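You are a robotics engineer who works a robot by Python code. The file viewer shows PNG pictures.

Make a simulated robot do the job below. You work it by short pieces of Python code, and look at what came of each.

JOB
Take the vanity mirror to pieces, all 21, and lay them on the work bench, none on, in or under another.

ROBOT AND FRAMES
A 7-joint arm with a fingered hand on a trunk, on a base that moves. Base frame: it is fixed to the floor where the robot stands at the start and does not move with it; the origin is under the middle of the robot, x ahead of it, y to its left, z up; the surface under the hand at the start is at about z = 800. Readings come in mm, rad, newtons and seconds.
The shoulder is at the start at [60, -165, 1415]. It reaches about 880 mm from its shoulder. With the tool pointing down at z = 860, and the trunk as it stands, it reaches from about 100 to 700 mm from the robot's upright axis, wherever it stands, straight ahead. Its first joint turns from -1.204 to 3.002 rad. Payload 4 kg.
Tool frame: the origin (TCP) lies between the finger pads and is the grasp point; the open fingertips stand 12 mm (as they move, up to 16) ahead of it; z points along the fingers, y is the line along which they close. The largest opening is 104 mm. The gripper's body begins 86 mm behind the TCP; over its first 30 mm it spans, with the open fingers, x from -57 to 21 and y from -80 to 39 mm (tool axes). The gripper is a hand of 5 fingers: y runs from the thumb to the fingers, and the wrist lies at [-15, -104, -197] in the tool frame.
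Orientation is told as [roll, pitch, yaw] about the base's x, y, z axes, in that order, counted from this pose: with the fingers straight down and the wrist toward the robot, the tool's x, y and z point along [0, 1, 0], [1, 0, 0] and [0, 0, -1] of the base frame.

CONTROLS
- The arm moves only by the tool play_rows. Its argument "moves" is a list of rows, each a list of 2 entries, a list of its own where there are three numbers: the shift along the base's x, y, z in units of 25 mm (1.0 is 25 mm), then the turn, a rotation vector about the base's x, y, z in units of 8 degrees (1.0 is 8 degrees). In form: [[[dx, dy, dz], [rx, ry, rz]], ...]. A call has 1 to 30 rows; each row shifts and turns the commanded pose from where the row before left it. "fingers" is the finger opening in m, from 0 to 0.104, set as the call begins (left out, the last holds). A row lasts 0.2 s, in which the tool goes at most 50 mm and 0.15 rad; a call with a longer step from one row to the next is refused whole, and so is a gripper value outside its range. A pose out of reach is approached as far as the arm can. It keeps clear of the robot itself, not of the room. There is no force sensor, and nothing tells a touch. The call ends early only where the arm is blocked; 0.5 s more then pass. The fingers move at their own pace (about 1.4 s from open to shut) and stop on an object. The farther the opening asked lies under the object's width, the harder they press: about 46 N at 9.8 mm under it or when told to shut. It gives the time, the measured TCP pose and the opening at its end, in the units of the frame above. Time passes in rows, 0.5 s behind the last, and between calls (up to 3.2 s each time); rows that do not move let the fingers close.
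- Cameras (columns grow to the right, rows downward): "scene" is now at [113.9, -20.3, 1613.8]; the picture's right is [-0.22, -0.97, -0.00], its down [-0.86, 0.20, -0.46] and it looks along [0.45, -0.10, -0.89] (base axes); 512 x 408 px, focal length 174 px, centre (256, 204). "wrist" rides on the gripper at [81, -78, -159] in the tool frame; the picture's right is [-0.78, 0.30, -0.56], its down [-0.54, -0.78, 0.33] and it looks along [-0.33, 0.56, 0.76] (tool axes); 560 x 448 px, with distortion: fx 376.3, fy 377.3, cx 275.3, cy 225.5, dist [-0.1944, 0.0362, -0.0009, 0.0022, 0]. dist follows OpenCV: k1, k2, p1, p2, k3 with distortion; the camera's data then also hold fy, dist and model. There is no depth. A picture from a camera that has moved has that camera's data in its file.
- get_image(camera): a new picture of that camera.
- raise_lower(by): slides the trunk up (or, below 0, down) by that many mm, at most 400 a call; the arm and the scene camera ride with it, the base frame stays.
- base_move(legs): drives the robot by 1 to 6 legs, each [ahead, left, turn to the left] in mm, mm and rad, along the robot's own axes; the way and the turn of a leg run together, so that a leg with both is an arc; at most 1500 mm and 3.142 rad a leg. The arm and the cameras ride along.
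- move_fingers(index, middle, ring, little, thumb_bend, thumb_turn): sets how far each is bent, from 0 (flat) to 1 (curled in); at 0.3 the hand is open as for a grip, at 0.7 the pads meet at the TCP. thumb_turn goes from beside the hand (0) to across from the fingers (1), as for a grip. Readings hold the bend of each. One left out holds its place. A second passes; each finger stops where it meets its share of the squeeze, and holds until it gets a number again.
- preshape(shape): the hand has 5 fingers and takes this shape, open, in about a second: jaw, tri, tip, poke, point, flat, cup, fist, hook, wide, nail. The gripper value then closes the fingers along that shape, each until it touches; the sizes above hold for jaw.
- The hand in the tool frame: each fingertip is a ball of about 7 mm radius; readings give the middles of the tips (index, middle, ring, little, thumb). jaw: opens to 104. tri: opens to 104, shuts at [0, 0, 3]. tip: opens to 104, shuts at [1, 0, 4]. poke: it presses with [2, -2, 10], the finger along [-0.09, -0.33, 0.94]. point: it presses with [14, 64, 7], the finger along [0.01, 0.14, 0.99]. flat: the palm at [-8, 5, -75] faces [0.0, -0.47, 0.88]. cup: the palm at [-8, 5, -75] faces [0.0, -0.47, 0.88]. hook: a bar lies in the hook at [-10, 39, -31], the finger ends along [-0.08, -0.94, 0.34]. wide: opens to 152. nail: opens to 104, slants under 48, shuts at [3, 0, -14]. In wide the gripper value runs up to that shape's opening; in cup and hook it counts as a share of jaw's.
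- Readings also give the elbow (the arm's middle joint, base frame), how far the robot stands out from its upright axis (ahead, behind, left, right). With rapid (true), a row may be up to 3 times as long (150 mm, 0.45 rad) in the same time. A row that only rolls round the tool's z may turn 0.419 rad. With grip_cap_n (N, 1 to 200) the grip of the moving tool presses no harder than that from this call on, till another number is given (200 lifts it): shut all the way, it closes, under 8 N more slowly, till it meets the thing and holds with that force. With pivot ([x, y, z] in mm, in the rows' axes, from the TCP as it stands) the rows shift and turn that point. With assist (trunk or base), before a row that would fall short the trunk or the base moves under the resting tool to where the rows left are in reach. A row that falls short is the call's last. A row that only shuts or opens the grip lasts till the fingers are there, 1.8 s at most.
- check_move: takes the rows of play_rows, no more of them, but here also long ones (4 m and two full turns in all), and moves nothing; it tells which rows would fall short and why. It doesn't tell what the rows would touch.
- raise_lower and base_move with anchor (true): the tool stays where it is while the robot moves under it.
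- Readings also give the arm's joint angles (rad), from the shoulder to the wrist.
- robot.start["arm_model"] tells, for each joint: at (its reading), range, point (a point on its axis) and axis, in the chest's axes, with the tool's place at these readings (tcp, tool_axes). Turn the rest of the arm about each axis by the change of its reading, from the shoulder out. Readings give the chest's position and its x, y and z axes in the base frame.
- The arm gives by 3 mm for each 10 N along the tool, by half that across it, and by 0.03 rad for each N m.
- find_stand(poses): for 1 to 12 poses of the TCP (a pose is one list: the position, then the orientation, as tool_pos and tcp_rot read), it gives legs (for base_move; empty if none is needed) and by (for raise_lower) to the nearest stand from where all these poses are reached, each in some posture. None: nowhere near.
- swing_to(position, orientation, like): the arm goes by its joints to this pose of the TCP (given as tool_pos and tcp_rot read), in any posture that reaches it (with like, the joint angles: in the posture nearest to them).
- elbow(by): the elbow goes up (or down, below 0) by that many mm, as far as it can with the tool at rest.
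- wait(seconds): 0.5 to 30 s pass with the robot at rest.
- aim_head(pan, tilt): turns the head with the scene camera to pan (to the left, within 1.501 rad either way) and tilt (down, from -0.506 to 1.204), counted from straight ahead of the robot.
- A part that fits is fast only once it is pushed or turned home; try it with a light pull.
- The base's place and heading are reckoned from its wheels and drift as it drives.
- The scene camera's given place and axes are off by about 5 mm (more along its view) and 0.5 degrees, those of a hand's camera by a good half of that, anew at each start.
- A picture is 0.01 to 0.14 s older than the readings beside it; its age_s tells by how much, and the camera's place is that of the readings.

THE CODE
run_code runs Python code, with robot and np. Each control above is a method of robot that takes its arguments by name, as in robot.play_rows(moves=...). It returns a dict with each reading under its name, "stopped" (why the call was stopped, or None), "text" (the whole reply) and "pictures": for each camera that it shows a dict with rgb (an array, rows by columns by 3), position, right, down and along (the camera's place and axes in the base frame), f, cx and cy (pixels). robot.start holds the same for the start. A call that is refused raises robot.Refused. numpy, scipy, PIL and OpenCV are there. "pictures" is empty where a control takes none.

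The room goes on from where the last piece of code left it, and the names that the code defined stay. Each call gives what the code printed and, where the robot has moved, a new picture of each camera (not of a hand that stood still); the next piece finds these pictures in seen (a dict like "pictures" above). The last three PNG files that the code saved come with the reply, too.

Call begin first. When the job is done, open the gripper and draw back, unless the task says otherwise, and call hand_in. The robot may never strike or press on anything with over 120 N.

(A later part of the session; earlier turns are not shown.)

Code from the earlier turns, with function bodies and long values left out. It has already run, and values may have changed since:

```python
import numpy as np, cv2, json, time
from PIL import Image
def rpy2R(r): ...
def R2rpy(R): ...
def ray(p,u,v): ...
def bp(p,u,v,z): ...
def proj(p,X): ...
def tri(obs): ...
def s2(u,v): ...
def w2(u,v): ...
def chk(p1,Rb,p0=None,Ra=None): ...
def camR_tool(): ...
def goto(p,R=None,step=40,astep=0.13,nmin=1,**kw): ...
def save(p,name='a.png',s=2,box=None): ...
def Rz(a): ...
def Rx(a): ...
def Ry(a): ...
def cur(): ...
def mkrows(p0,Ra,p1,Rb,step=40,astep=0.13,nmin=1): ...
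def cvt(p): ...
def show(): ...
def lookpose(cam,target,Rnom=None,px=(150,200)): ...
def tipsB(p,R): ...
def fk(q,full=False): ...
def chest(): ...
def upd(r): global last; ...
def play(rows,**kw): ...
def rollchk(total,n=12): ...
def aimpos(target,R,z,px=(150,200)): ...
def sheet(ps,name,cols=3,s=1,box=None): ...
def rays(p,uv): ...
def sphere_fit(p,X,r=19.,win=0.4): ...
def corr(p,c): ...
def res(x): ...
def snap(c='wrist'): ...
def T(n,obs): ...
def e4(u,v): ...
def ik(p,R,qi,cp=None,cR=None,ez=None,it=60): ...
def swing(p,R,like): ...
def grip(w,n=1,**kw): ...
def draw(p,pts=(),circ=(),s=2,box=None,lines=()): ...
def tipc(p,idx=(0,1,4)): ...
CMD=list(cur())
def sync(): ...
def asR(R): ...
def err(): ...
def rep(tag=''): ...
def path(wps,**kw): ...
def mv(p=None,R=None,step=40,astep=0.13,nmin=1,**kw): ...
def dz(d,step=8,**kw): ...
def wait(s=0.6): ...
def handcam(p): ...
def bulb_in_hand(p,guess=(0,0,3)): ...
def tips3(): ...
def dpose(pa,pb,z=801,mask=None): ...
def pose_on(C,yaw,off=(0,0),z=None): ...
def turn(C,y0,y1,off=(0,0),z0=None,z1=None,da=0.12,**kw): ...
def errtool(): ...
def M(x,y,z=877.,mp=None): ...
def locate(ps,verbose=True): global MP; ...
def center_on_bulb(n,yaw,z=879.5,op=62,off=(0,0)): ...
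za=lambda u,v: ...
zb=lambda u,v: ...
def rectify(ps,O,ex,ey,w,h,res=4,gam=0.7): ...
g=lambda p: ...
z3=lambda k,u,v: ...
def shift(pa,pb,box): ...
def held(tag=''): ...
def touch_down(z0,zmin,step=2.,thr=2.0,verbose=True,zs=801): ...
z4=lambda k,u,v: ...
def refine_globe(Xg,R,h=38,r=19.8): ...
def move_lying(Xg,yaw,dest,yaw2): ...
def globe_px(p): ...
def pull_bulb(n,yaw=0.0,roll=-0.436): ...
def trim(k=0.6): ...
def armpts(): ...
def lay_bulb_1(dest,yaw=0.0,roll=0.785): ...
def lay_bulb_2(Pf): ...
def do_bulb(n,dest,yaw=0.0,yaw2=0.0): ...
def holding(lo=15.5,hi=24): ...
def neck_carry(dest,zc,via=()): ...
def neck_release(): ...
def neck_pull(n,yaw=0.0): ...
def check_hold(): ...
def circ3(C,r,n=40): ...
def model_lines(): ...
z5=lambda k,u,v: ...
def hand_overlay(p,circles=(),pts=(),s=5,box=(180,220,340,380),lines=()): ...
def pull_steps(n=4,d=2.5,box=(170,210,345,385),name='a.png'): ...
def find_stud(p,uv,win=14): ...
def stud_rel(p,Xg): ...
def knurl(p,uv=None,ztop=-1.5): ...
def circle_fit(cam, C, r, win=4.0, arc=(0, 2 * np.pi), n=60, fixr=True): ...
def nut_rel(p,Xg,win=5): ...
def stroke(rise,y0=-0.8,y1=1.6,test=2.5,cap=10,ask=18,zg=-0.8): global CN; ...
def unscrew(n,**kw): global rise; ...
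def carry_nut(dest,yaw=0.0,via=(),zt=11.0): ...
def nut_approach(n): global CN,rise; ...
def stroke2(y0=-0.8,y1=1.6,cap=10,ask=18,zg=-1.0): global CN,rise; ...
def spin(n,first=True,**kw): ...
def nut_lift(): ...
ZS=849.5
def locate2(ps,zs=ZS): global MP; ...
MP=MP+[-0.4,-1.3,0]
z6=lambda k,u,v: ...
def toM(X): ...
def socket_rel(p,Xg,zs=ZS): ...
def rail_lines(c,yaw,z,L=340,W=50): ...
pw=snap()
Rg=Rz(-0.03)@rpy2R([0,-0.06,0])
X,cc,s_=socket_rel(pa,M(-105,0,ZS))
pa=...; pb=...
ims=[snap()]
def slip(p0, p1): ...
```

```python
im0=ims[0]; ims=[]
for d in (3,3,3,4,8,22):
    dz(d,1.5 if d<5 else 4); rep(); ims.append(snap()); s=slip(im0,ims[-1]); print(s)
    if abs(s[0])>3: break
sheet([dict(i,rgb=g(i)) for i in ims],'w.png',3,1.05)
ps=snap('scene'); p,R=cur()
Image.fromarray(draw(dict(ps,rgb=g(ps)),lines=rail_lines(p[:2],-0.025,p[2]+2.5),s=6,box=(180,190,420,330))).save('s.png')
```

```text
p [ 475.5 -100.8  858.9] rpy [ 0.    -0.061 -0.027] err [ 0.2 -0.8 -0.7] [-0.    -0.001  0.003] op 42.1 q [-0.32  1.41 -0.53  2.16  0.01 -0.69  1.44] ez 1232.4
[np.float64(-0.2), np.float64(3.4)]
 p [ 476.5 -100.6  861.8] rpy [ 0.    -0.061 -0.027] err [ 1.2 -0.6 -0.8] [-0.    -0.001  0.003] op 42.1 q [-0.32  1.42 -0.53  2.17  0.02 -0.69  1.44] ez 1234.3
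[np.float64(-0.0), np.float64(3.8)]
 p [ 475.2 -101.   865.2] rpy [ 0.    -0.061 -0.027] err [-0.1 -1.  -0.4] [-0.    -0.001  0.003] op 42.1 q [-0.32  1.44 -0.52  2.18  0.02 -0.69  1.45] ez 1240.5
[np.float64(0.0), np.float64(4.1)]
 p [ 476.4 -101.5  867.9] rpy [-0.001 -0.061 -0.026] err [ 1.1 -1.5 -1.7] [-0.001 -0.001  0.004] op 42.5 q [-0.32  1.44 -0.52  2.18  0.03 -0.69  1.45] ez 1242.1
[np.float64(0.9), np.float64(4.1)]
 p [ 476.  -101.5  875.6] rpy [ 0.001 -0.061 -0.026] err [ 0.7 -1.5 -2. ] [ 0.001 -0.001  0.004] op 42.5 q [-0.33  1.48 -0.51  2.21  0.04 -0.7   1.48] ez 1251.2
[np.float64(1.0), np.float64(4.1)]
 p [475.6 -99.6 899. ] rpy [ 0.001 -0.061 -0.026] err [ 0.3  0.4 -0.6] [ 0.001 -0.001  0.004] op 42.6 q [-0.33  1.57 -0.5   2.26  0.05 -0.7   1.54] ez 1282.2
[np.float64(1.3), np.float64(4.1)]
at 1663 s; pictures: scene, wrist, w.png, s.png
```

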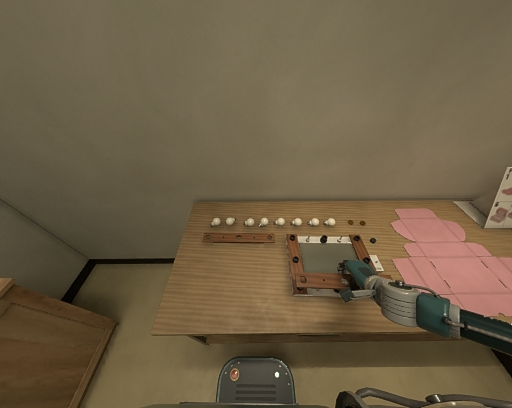

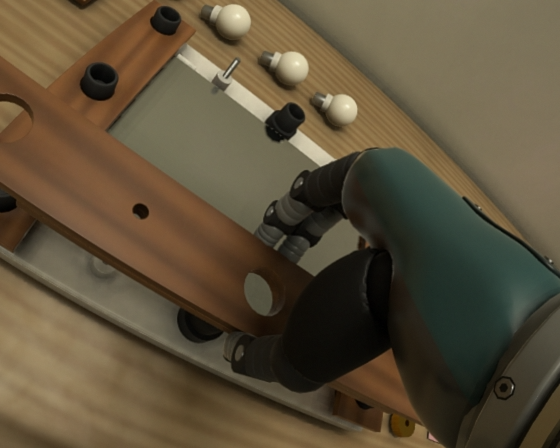

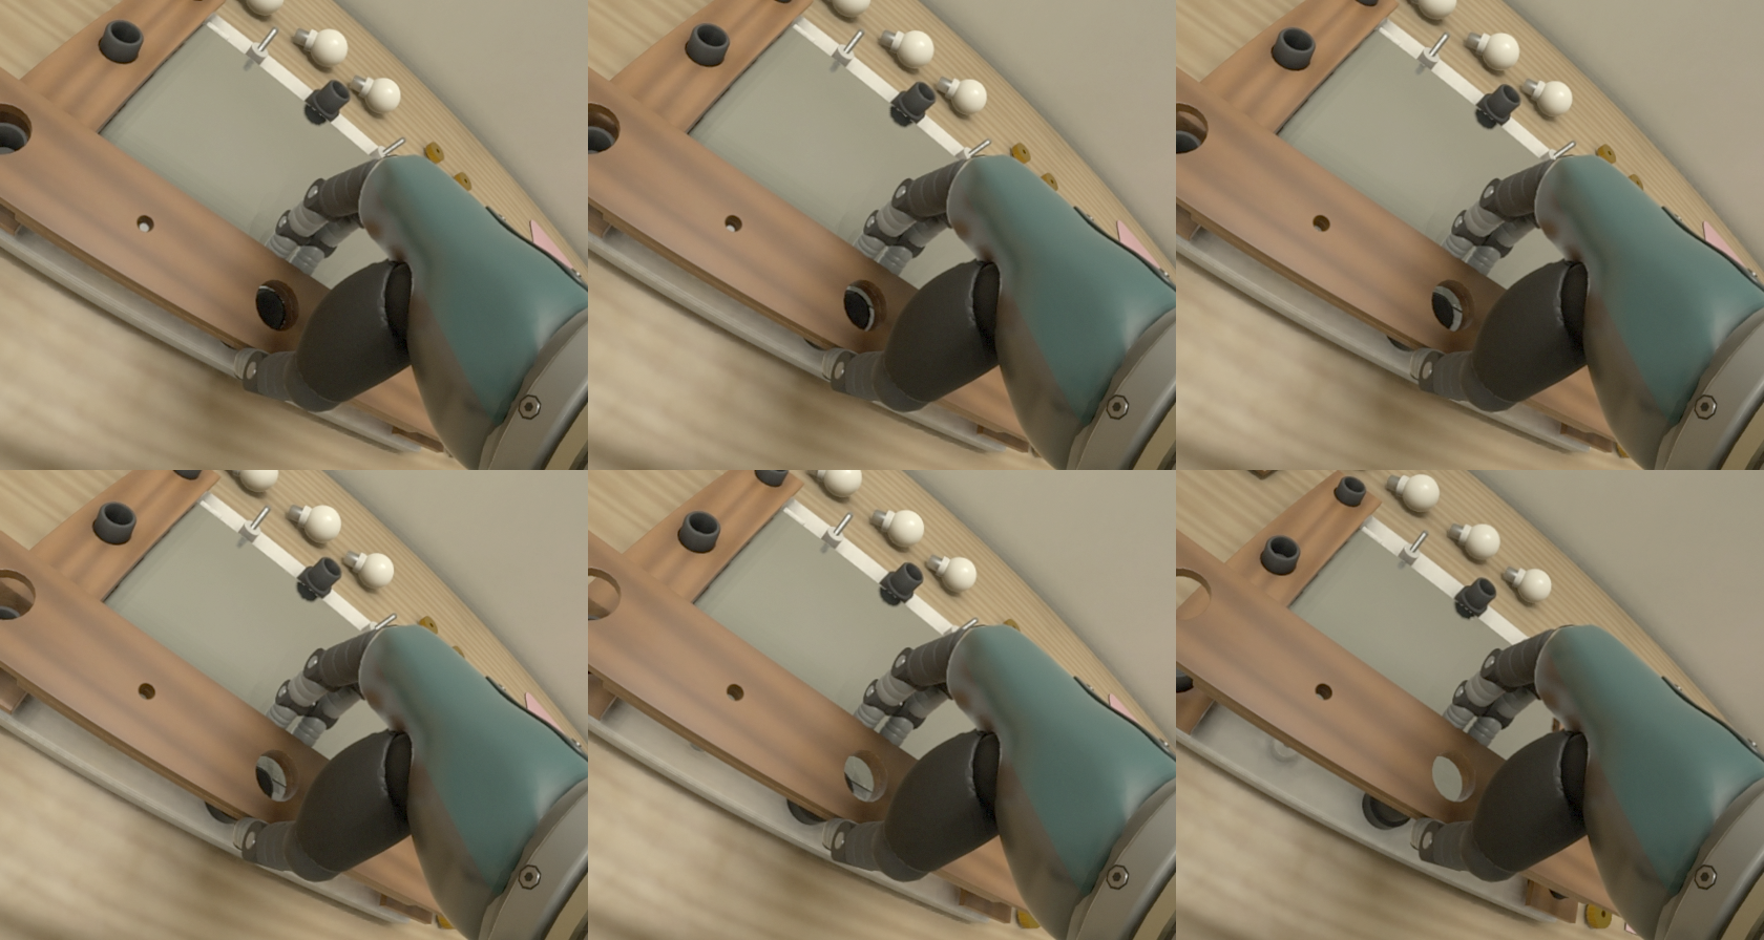

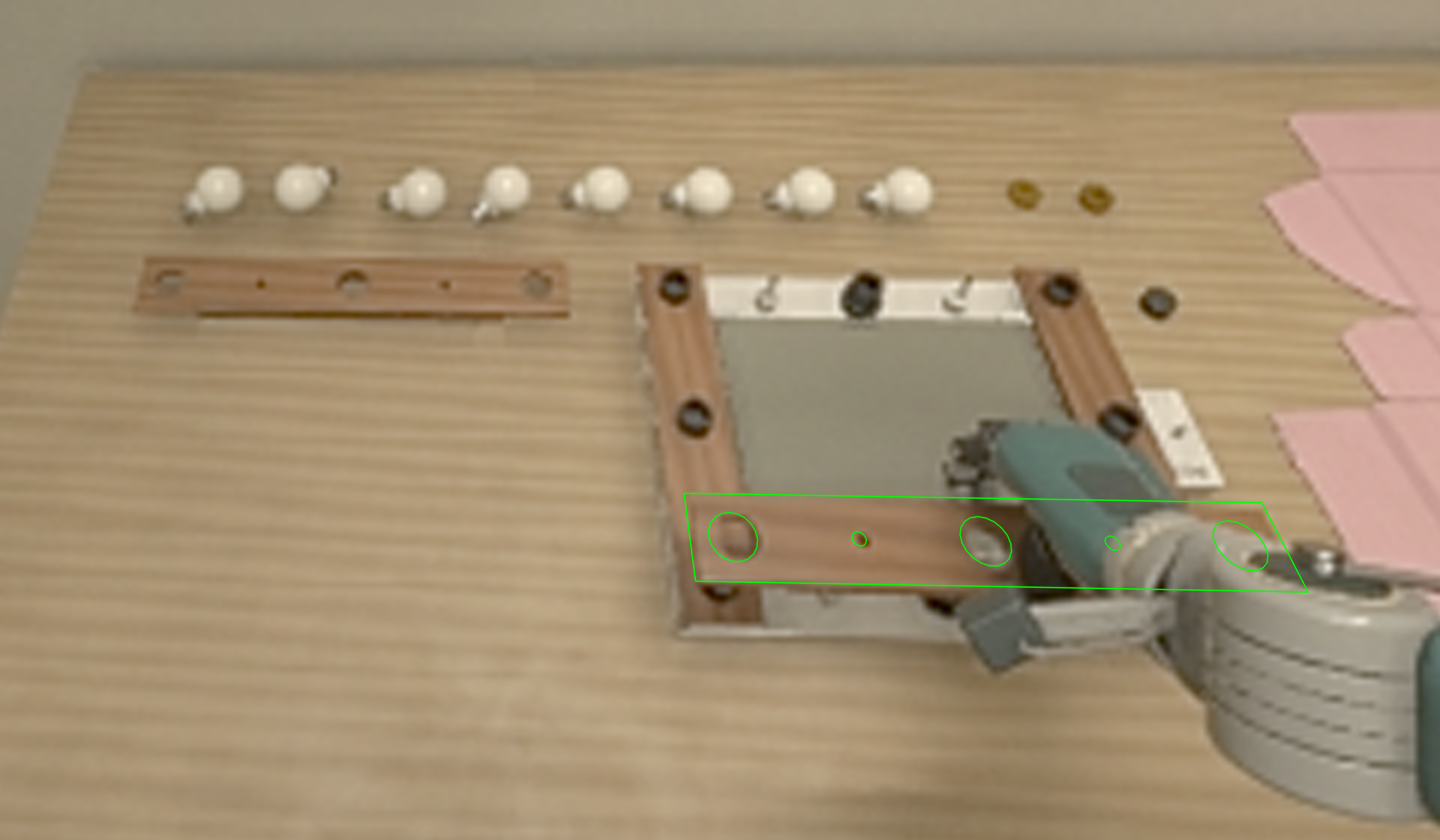

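```python
Rp=rpy2R([0,-0.025,0])
mv([520,290,900],Rp,step=14)
mv([632,290,850],Rp,step=12)
mv([632,290,817],Rp,step=6); rep()
def touch_down(nmax=6,d=1.5,z=801,thr=0.55):
    pa=snap()
    for i in range(nmax):
        dz(-d); pb=snap(); e=dpose(pa,pb,z=z); print(' ',CMD[0][2].round(1),cur()[0].round(1),e); pa=pb
        if i>0 and e[0][2]>-thr: break
    return pb
pb=touch_down()
save(g(pb),'w.png',2)
```

```text
p [631.  289.4 815. ] rpy [-0.004 -0.029  0.004] err [-1.  -0.6 -2. ] [-0.004 -0.004  0.004] op 42.6 q [ 0.44  0.11 -0.96  1.52 -0.14 -1.29  0.99] ez 994.1
  815.5 [630.2 290.1 813.8] (array([ 0.01,  0.53, -1.22]), array([-0.8, -0.2, -0.2]))
  814.0 [630.9 289.9 813.3] (array([-0.05,  0.21, -1.4 ]), array([-1. , -0.1, -0.9]))
  812.5 [630.6 288.3 812.8] (array([ 0.47, -0.04,  0.14]), array([-0.1,  2.8, -2.1]))
at 1676 s; pictures: scene, wrist, w.png
```

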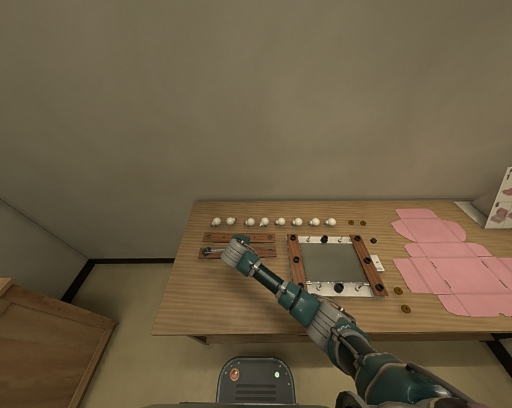

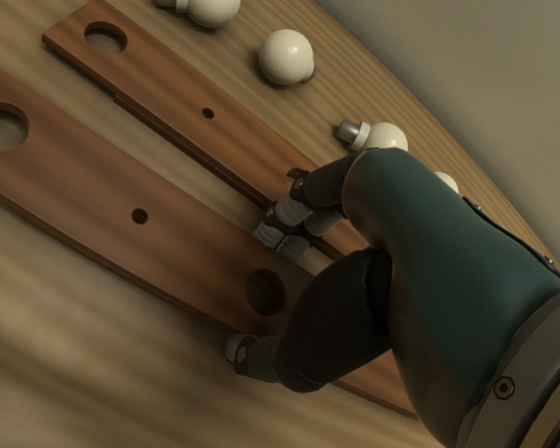

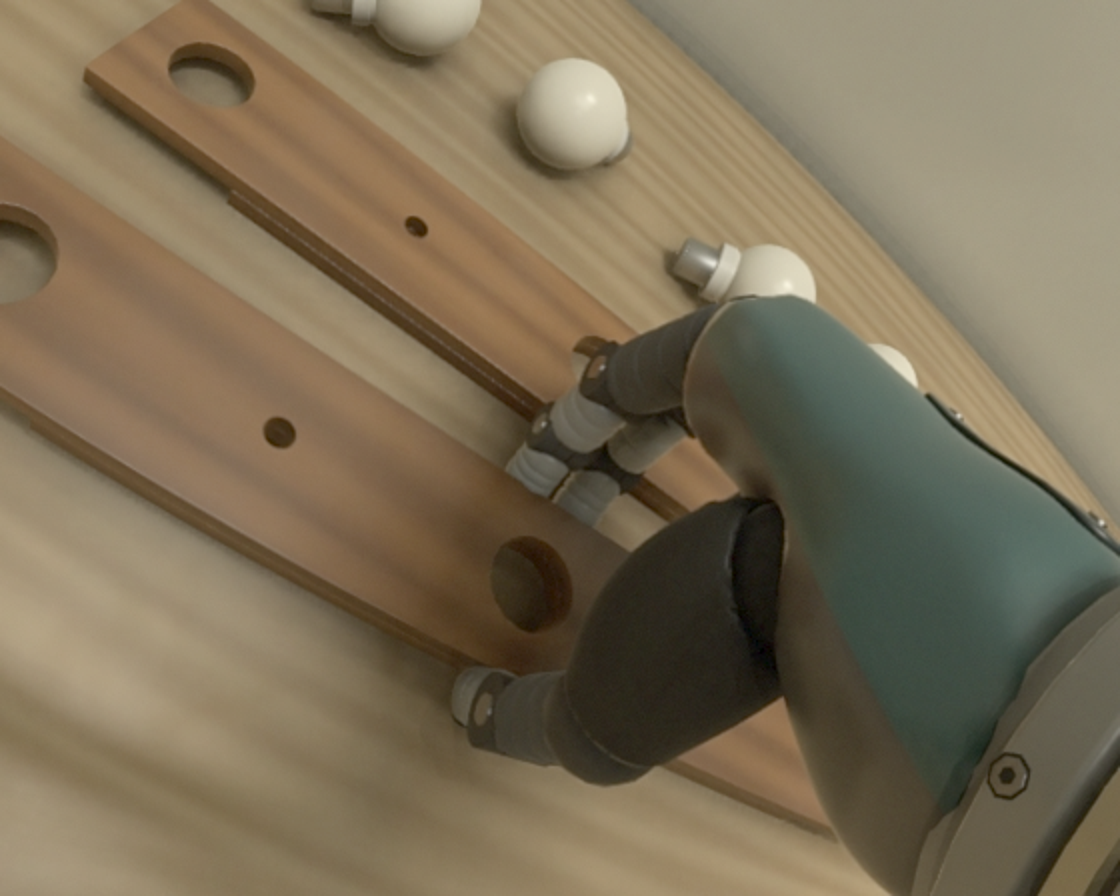

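```python
dz(0.8); grip(56,3); dz(22,5); dz(80,20)
views=[]
for cam,tg in [([400,80,930],M(-90,70,825)),([380,-40,900],M(-90,0,825))]:
    p,R=lookpose(cam,tg,rpy2R([0,0,0]),px=(170,200)); print(p.round(),np.round(R2rpy(R),2),chk(p,R)['text'][:60])
```

```text
[463. -85. 846.] [-0.49 -0.23 -0.23] every row is in reach
fingertips at the last pose, as now be
[ 494. -175.  816.] [-0.31 -0.43 -0.08] every row is in reach
fingertips at the last pose, as now be
at 1681 s; pictures: scene, wrist
```

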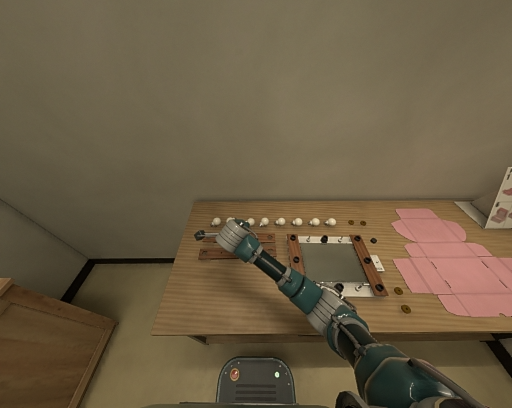

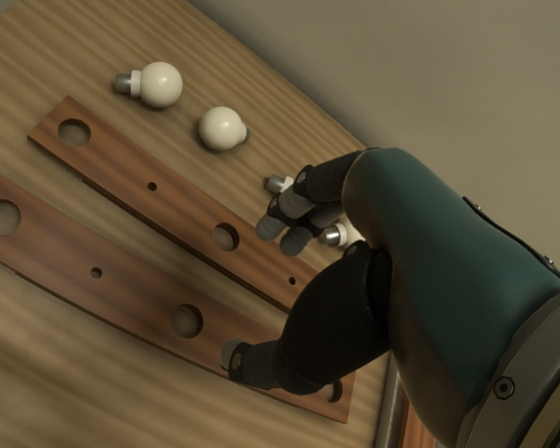

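```python
R0=rpy2R([0,0,0])
path([([450,0,915],R0),([420,-80,880],R0)]); rep(); v1=snap()
R1=rpy2R([0,-0.4,0])
print(chk([415,-80,835],R1)['text'][:80])
mv([412,-80,835],R1,step=15); rep(); v2=snap()
mv([412,-190,835],R1,step=25); rep(); v3=snap()
save(g(v1),'a.png',2.5); save(g(v2),'b.png',2.5); save(g(v3),'c.png',2.5)
```

```text
p [418.2 -79.3 879.1] rpy [-0.002 -0.002  0.007] err [-1.8  0.7 -0.9] [-0.002 -0.002  0.007] op 55.7 q [-0.74  1.63 -0.28  2.35 -0.14 -0.77  1.71] ez 1293.4
every row is in reach
fingertips at the last pose, as now bent (base frame): [[4
 p [410.7 -79.9 833.9] rpy [-0.004 -0.404  0.001] err [-1.3  0.1 -1.1] [-0.004 -0.004 -0.001] op 55.7 q [-0.82  1.21 -0.38  2.14 -1.07 -0.77  2.05] ez 1193.4
 p [ 410.4 -189.3  834. ] rpy [-0.004 -0.404  0.001] err [-1.6  0.7 -1. ] [-0.004 -0.004 -0.001] op 55.7 q [-0.97  1.57 -0.38  1.94 -1.26 -0.89  2.65] ez 1274.4
at 1688 s; pictures: scene, wrist, a.png, b.png, c.png
```

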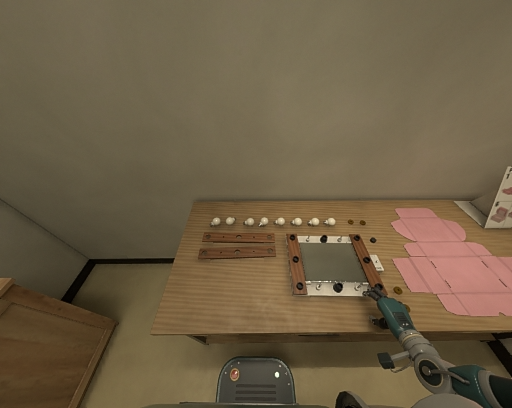

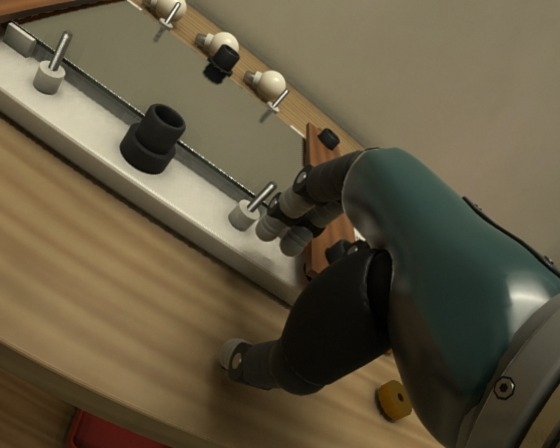

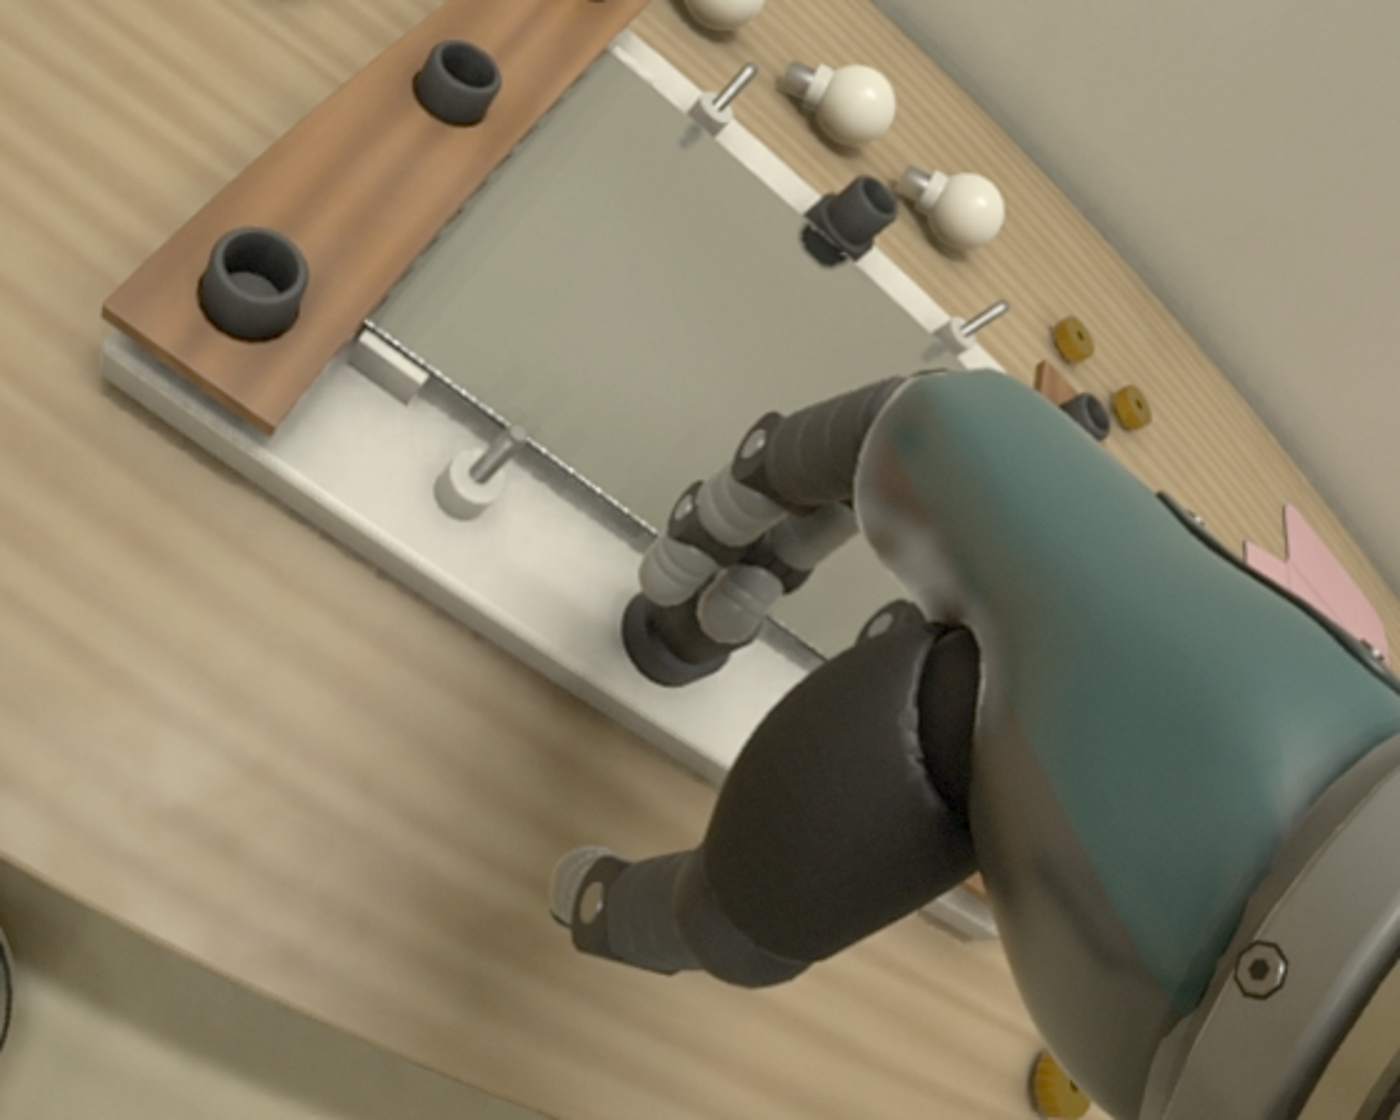

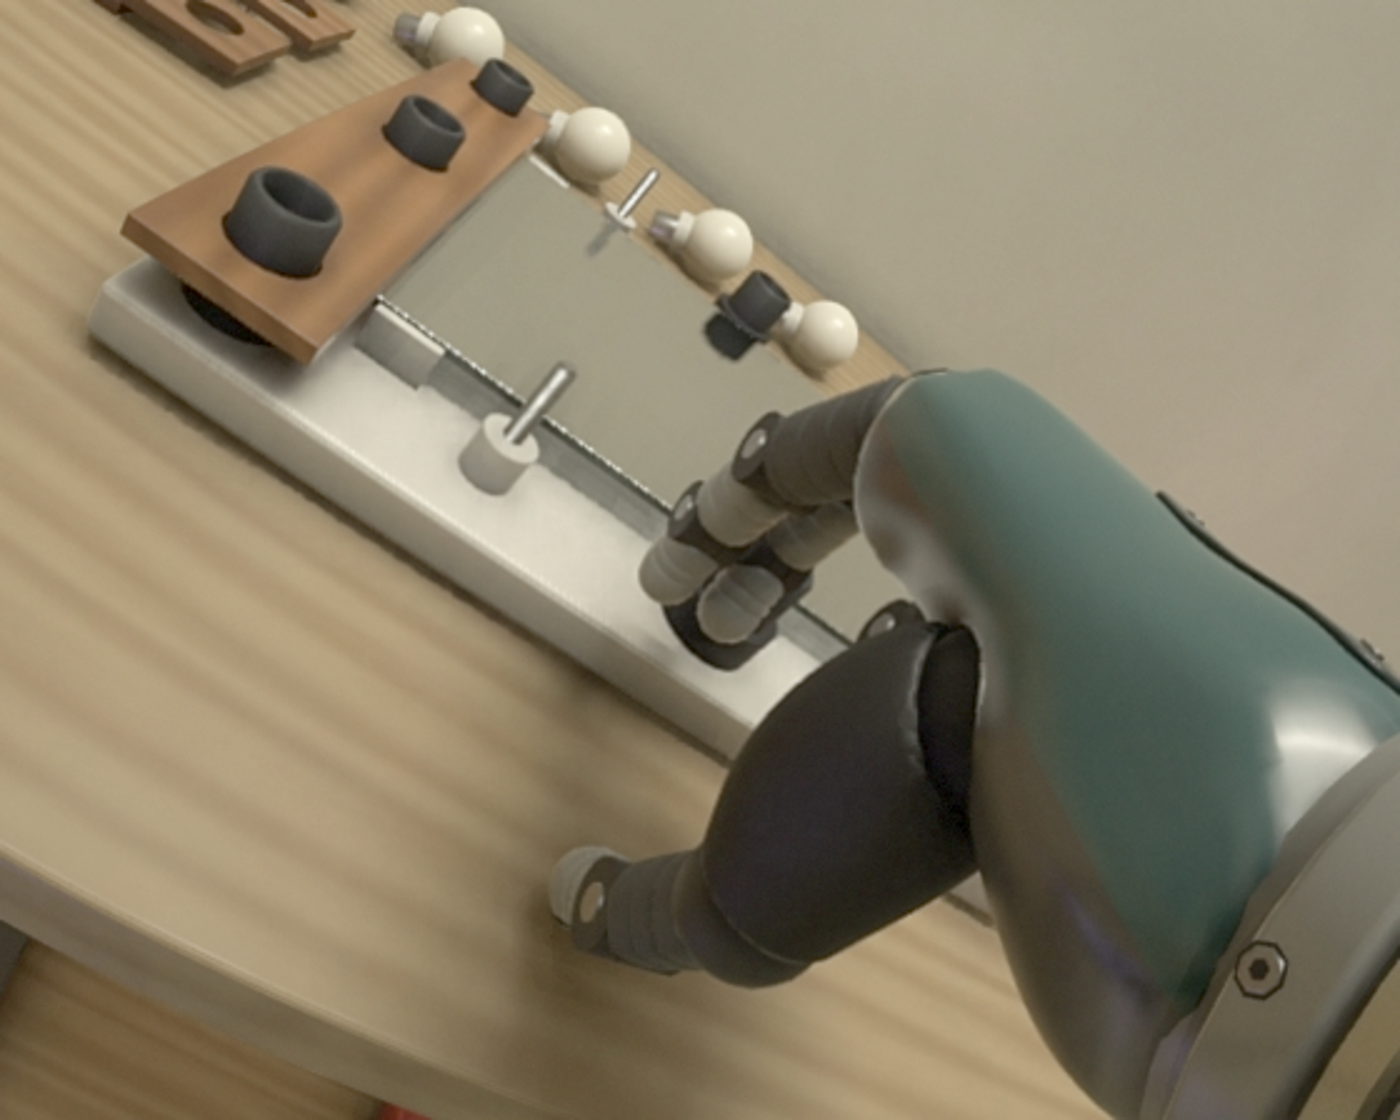

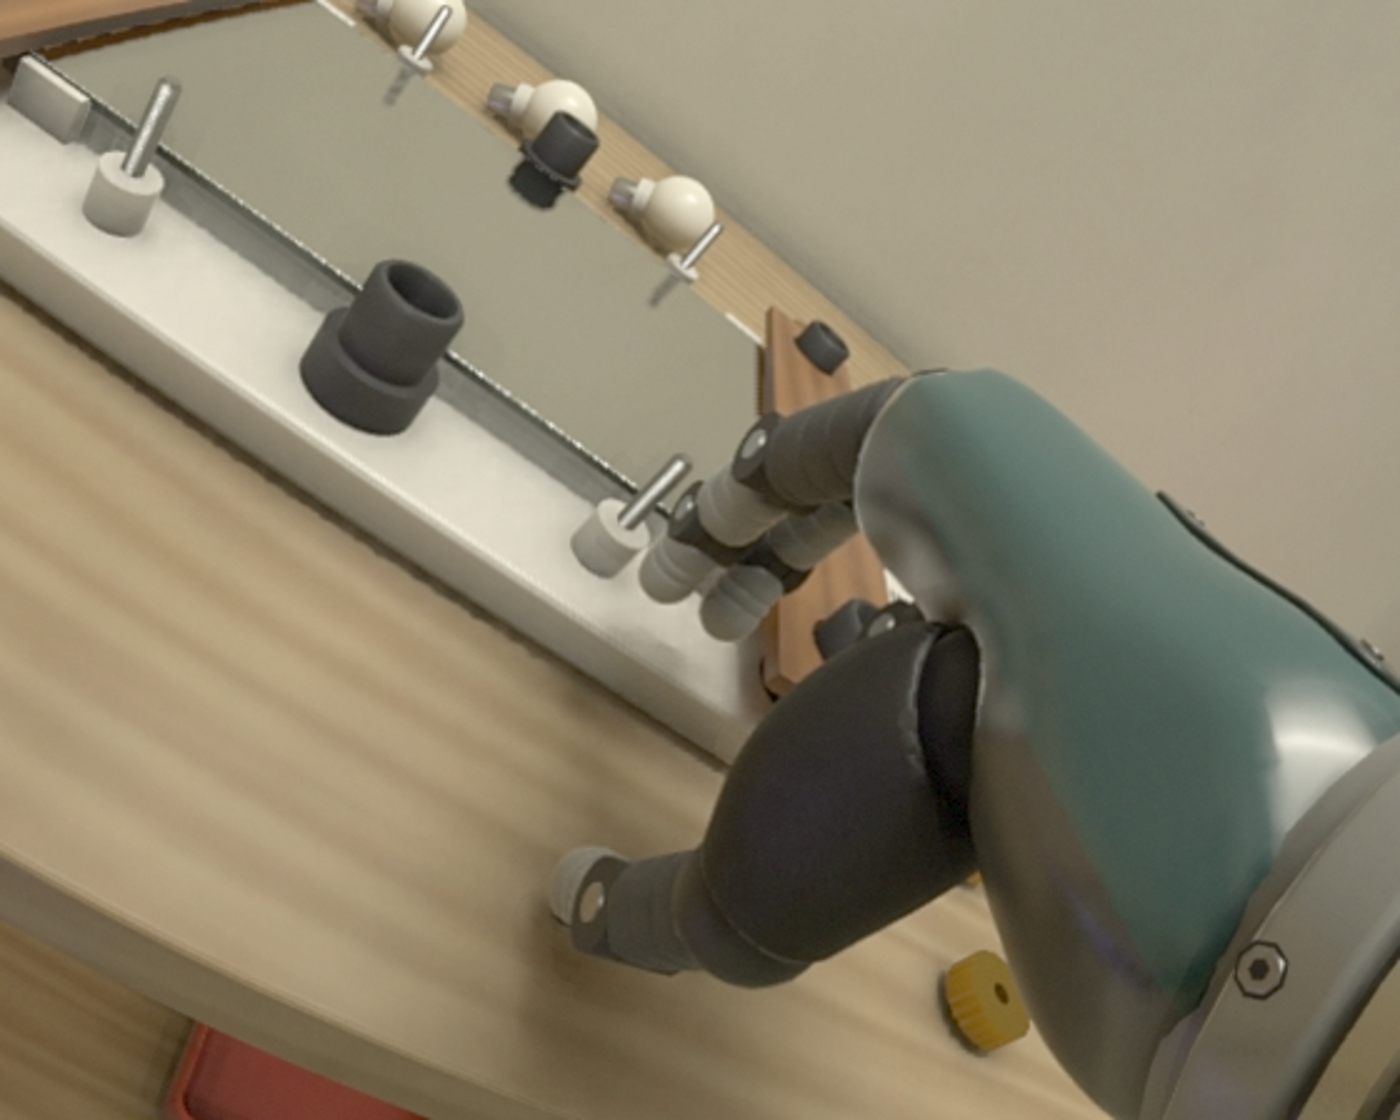

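```python
def crop(p,box,s,grid=10):
    x0,y0,x1,y1=box
    im=cv2.resize(g(p)[y0:y1,x0:x1],None,fx=s,fy=s,interpolation=cv2.INTER_CUBIC).copy()
    for x in range((x0//grid+1)*grid,x1,grid):
        X=int((x-x0+.5)*s); cv2.line(im,(X,0),(X,8),(255,0,0),1)
        if x%(2*grid)==0: cv2.putText(im,str(x),(X-12,20),0,0.4,(255,0,0),1)
    for y in range((y0//grid+1)*grid,y1,grid):
        Y=int((y-y0+.5)*s); cv2.line(im,(0,Y),(8,Y),(255,0,0),1)
        if y%(2*grid)==0: cv2.putText(im,str(y),(10,Y+4),0,0.4,(255,0,0),1)
    return im
Image.fromarray(crop(v1,(30,100,230,220),8)).save('a.png')
Image.fromarray(crop(v2,(30,70,230,210),8)).save('b.png')
Image.fromarray(crop(v3,(0,0,200,180),7)).save('c.png')
am=robot.start['arm_model']; print(am)
```

```text
{'at': [-0.54786, 0.44157, 0.83409, 1.89892, 1.0266, -1.18647, -0.56531], 'range': [[-1.15192, 2.96706], [-0.40143, 2.56563], [-2.56563, 2.56563], [0.03491, 2.51327], [-2.86234, 2.86234], [-2.00713, 2.00713], [-3.00197, 3.00197]], 'point': [[60.0, -90.1, 0.2], [60.0, -160.1, 0.5], [12.0, -203.9, -78.1], [-85.3, -319.7, -263.0], [-2.4, -382.9, -260.1], [182.8, -490.7, -222.1], [215.9, -491.0, -266.0]], 'axis': [[0.0, -1.0, 0.0035], [-0.8536, 0.0018, 0.5209], [-0.471, -0.43, -0.7703], [-0.4827, -0.6052, 0.633], [0.8507, -0.4956, 0.1749], [-0.4278, -0.8463, -0.3175], [0.6021, -0.0048, -0.7984]], 'slides': [False, False, False, False, False, False, False], 'tcp': [287.3, -476.9, -419.4], 'tool_axes': [[0.0, 1.0, -0.006], [1.0, 0.0, 0.0003], [0.0003, -0.006, -1.0]]}
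at 1688 s; pictures: a.png, b.png, c.png
```

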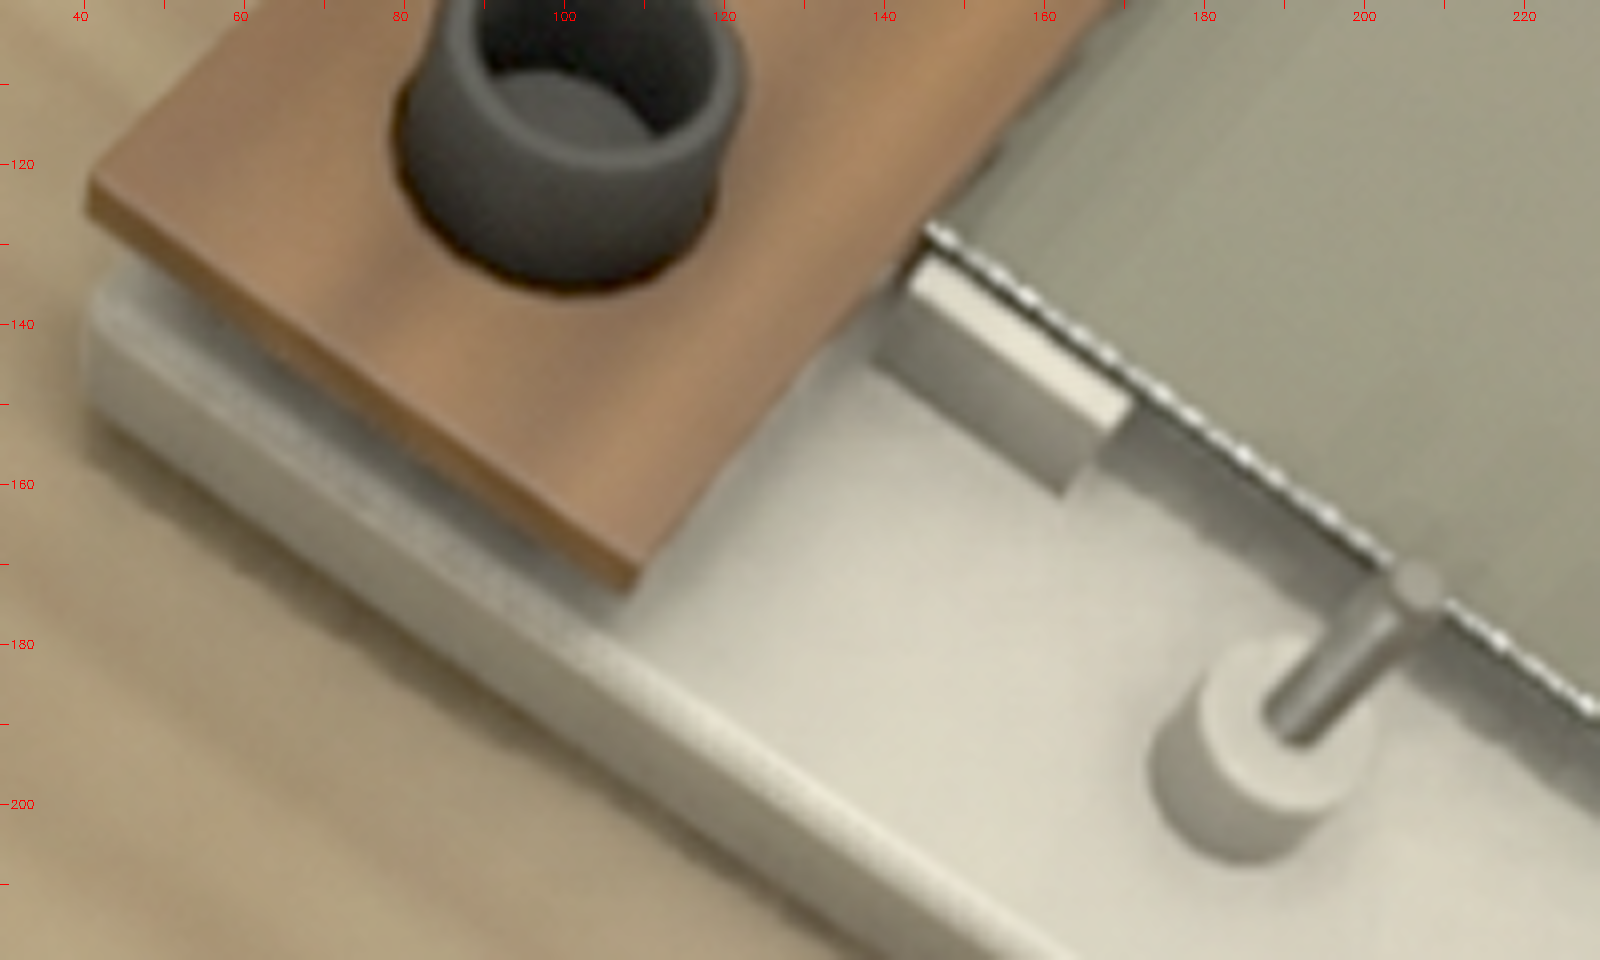

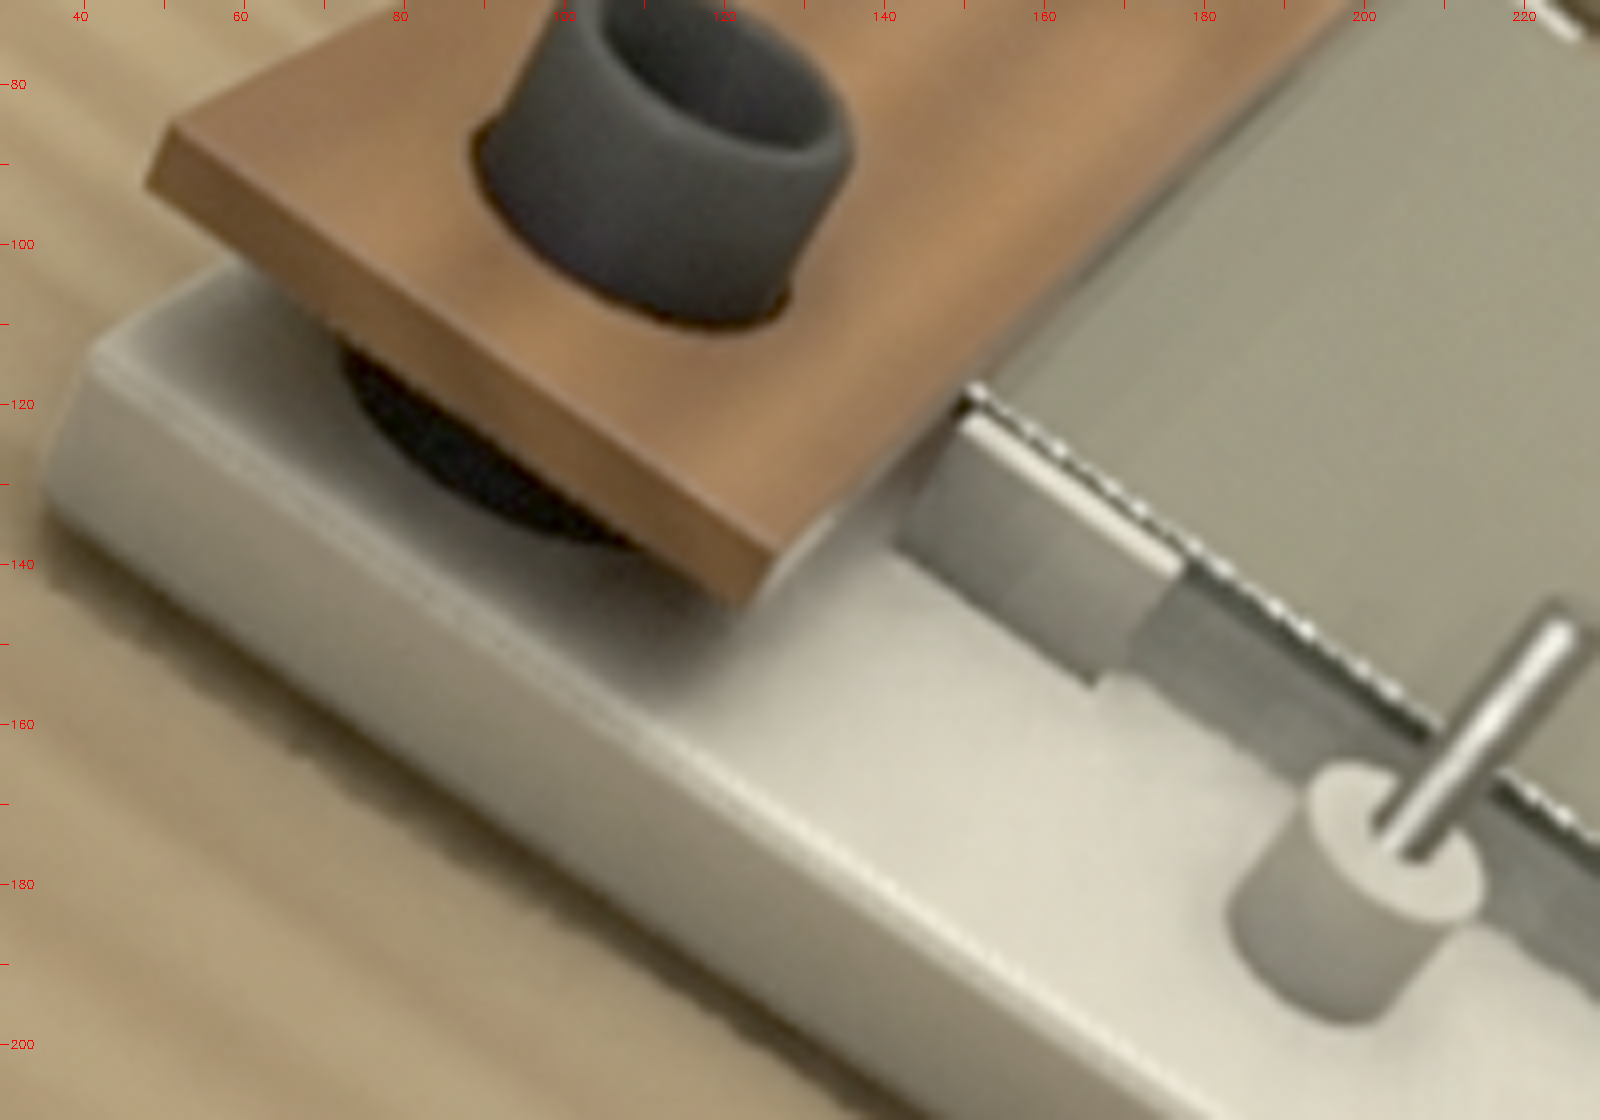

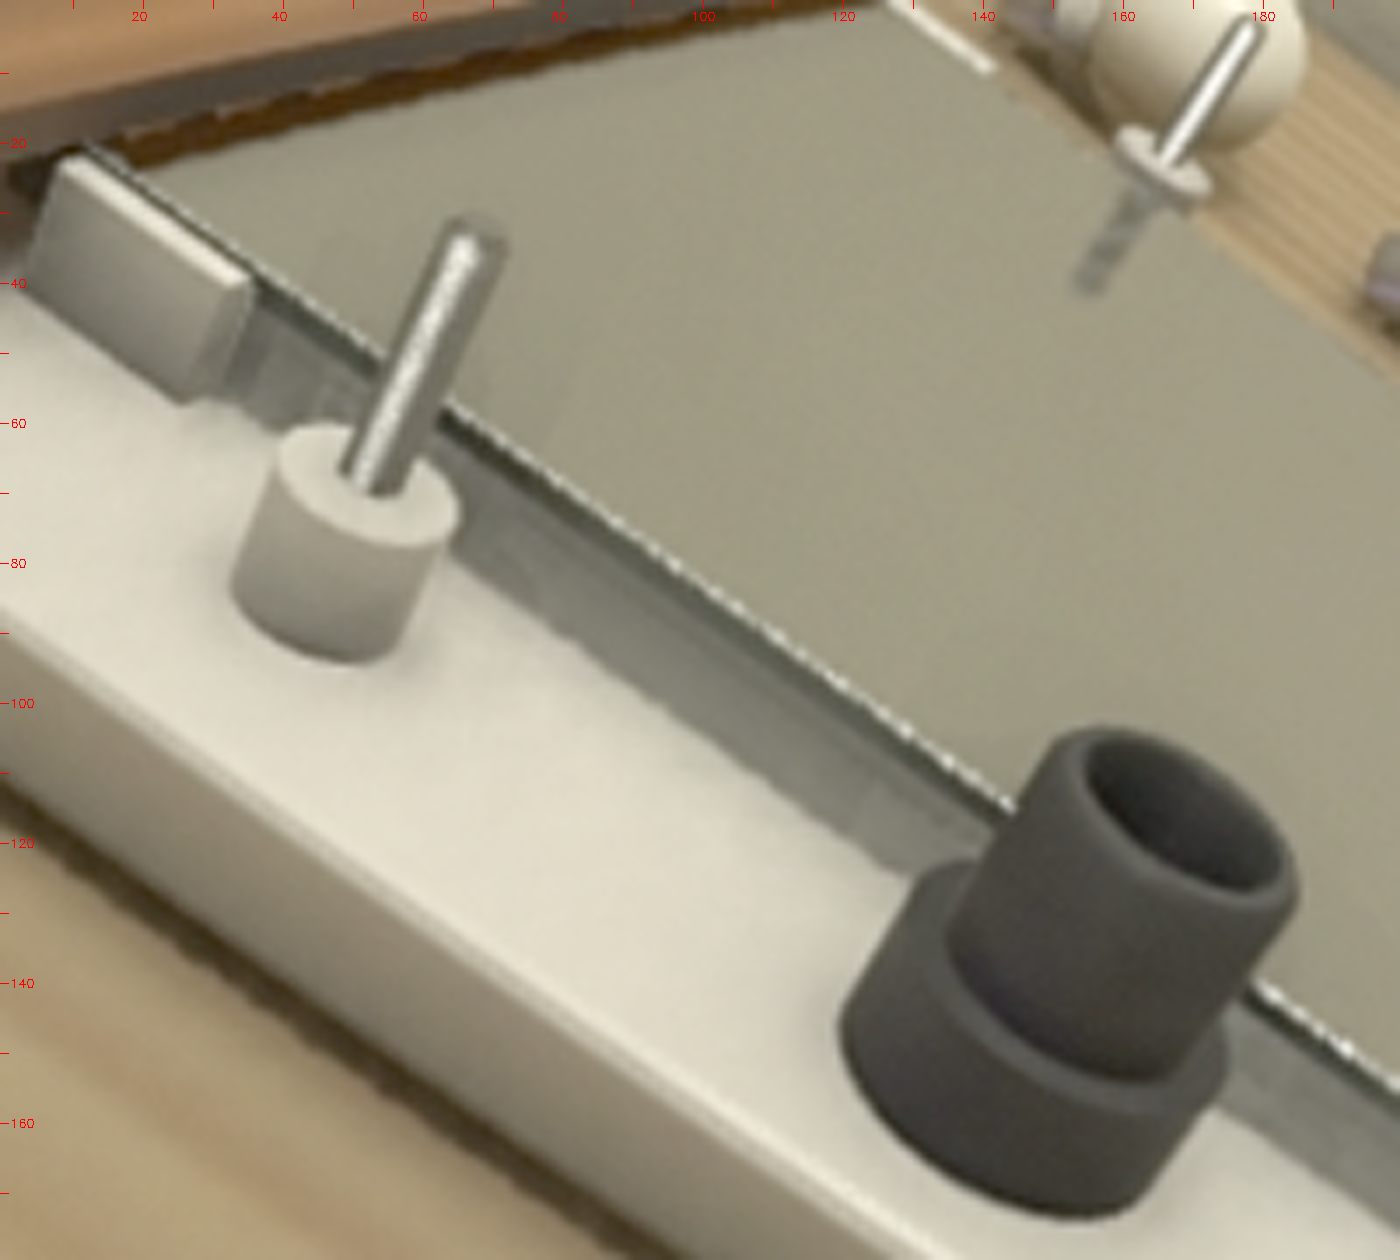

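```python
A=lambda U,V:(v1,30+(U+.5)/8-.5,100+(V+.5)/8-.5)
B=lambda U,V:(v2,30+(U+.5)/8-.5,70+(V+.5)/8-.5)
C=lambda U,V:(v3,(U+.5)/7-.5,(V+.5)/7-.5)
def TM(n,obs):
    X,e=tri(obs); print(n,np.round(toM(X),1),[tuple(x) for x in np.array(e).tolist()]); return X
TM('rail in top',[A(643,563),B(777,556)])
TM('rail in bot',[A(628,596),B(742,610)])
TM('rail out top',[A(92,170),B(172,121)])
TM('rail out bot',[A(84,211),B(145,186)])
TM('base top',[A(92,305),B(90,352)])
TM('base bot',[A(90,400),B(42,498)])
TM('loc top R',[A(1113,433),B(1171,581),C(232,288)])
TM('loc bot R',[A(1061,499),B(1093,690),C(182,406)])
TM('loc top L',[A(907,287),B(960,427),C(62,165)])
TM('loc bot L',[A(871,360),B(892,541),C(14,282)])
TM('stud boss top',[A(1290,720),B(1400,843),C(370,483)])
TM('stud top',[A(1416,584),B(1566,618),C(478,233)])
# glass front top edge: intersect planes from two views
def line_from(o1,o2):
    def plane(a,b):
        p=a[0]; n=np.cross(ray(*a),ray(*b)); n/=np.linalg.norm(n); return n,n@p['position']
    (n1,d1),(n2,d2)=plane(*o1),plane(*o2)
    return n1,d1,n2,d2
def edge_at(obs,y):
    rows=[];rhs=[]
    for a,b in obs:
        n=np.cross(ray(*a),ray(*b)); n/=np.linalg.norm(n); rows.append(n); rhs.append(n@a[0]['position'])
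    ey=Rz(MP[2])[:,1]; rows.append(ey); rhs.append(ey@M(0,y,0))
    return np.round(toM(np.linalg.lstsq(np.array(rows),np.array(rhs),rcond=None)[0]),1)
print('glass top edge',edge_at([(A(932,226),A(1596,712)),(B(975,388),B(1596,843)),(C(450,408),C(1396,1084))],80))
print('glass bottom edge',edge_at([(A(1140,395),A(1596,728)),(B(1200,575),B(1596,872)),(C(450,436),C(1396,1108))],80))
```

```text
rail in top [-133.3  118.9] [(0.7, 0.5), (-0.8, -0.6)]
rail in bot [-133.6  119. ] [(0.6, 0.4), (-0.6, -0.4)]
rail out top [-133.5  167.7] [(0.8, 0.4), (-0.8, -0.6)]
rail out bot [-133.8  167.6] [(0.9, 0.5), (-0.9, -0.7)]
base top [-132.   167.3] [(0.6, 0.3), (-0.6, -0.4)]
base bot [-132.8  166.1] [(0.3, 0.2), (-0.3, -0.2)]
loc top R [-95.   96.8] [(0.6, 0.1), (-0.1, -0.2), (-0.6, 0.1)]
loc bot R [-94.9  97. ] [(0.7, 0.2), (-0.4, -0.2), (-0.3, -0.0)]
loc top L [-95.2 116.9] [(1.1, 0.1), (-0.4, -0.2), (-0.8, 0.0)]
loc bot L [-95.6 116.7] [(0.4, 0.4), (-0.6, -0.3), (0.2, -0.1)]
stud boss top [-108.    71.8] [(0.9, 0.3), (-0.6, -0.2), (-0.4, -0.1)]
stud top [-107.    72.3] [(0.1, 0.1), (0.0, -0.3), (-0.2, 0.2)]
glass top edge [-89.2  80. ]
glass bottom edge [-89.  80.]
at 1688 s; pictures: none, as the robot has not moved
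```

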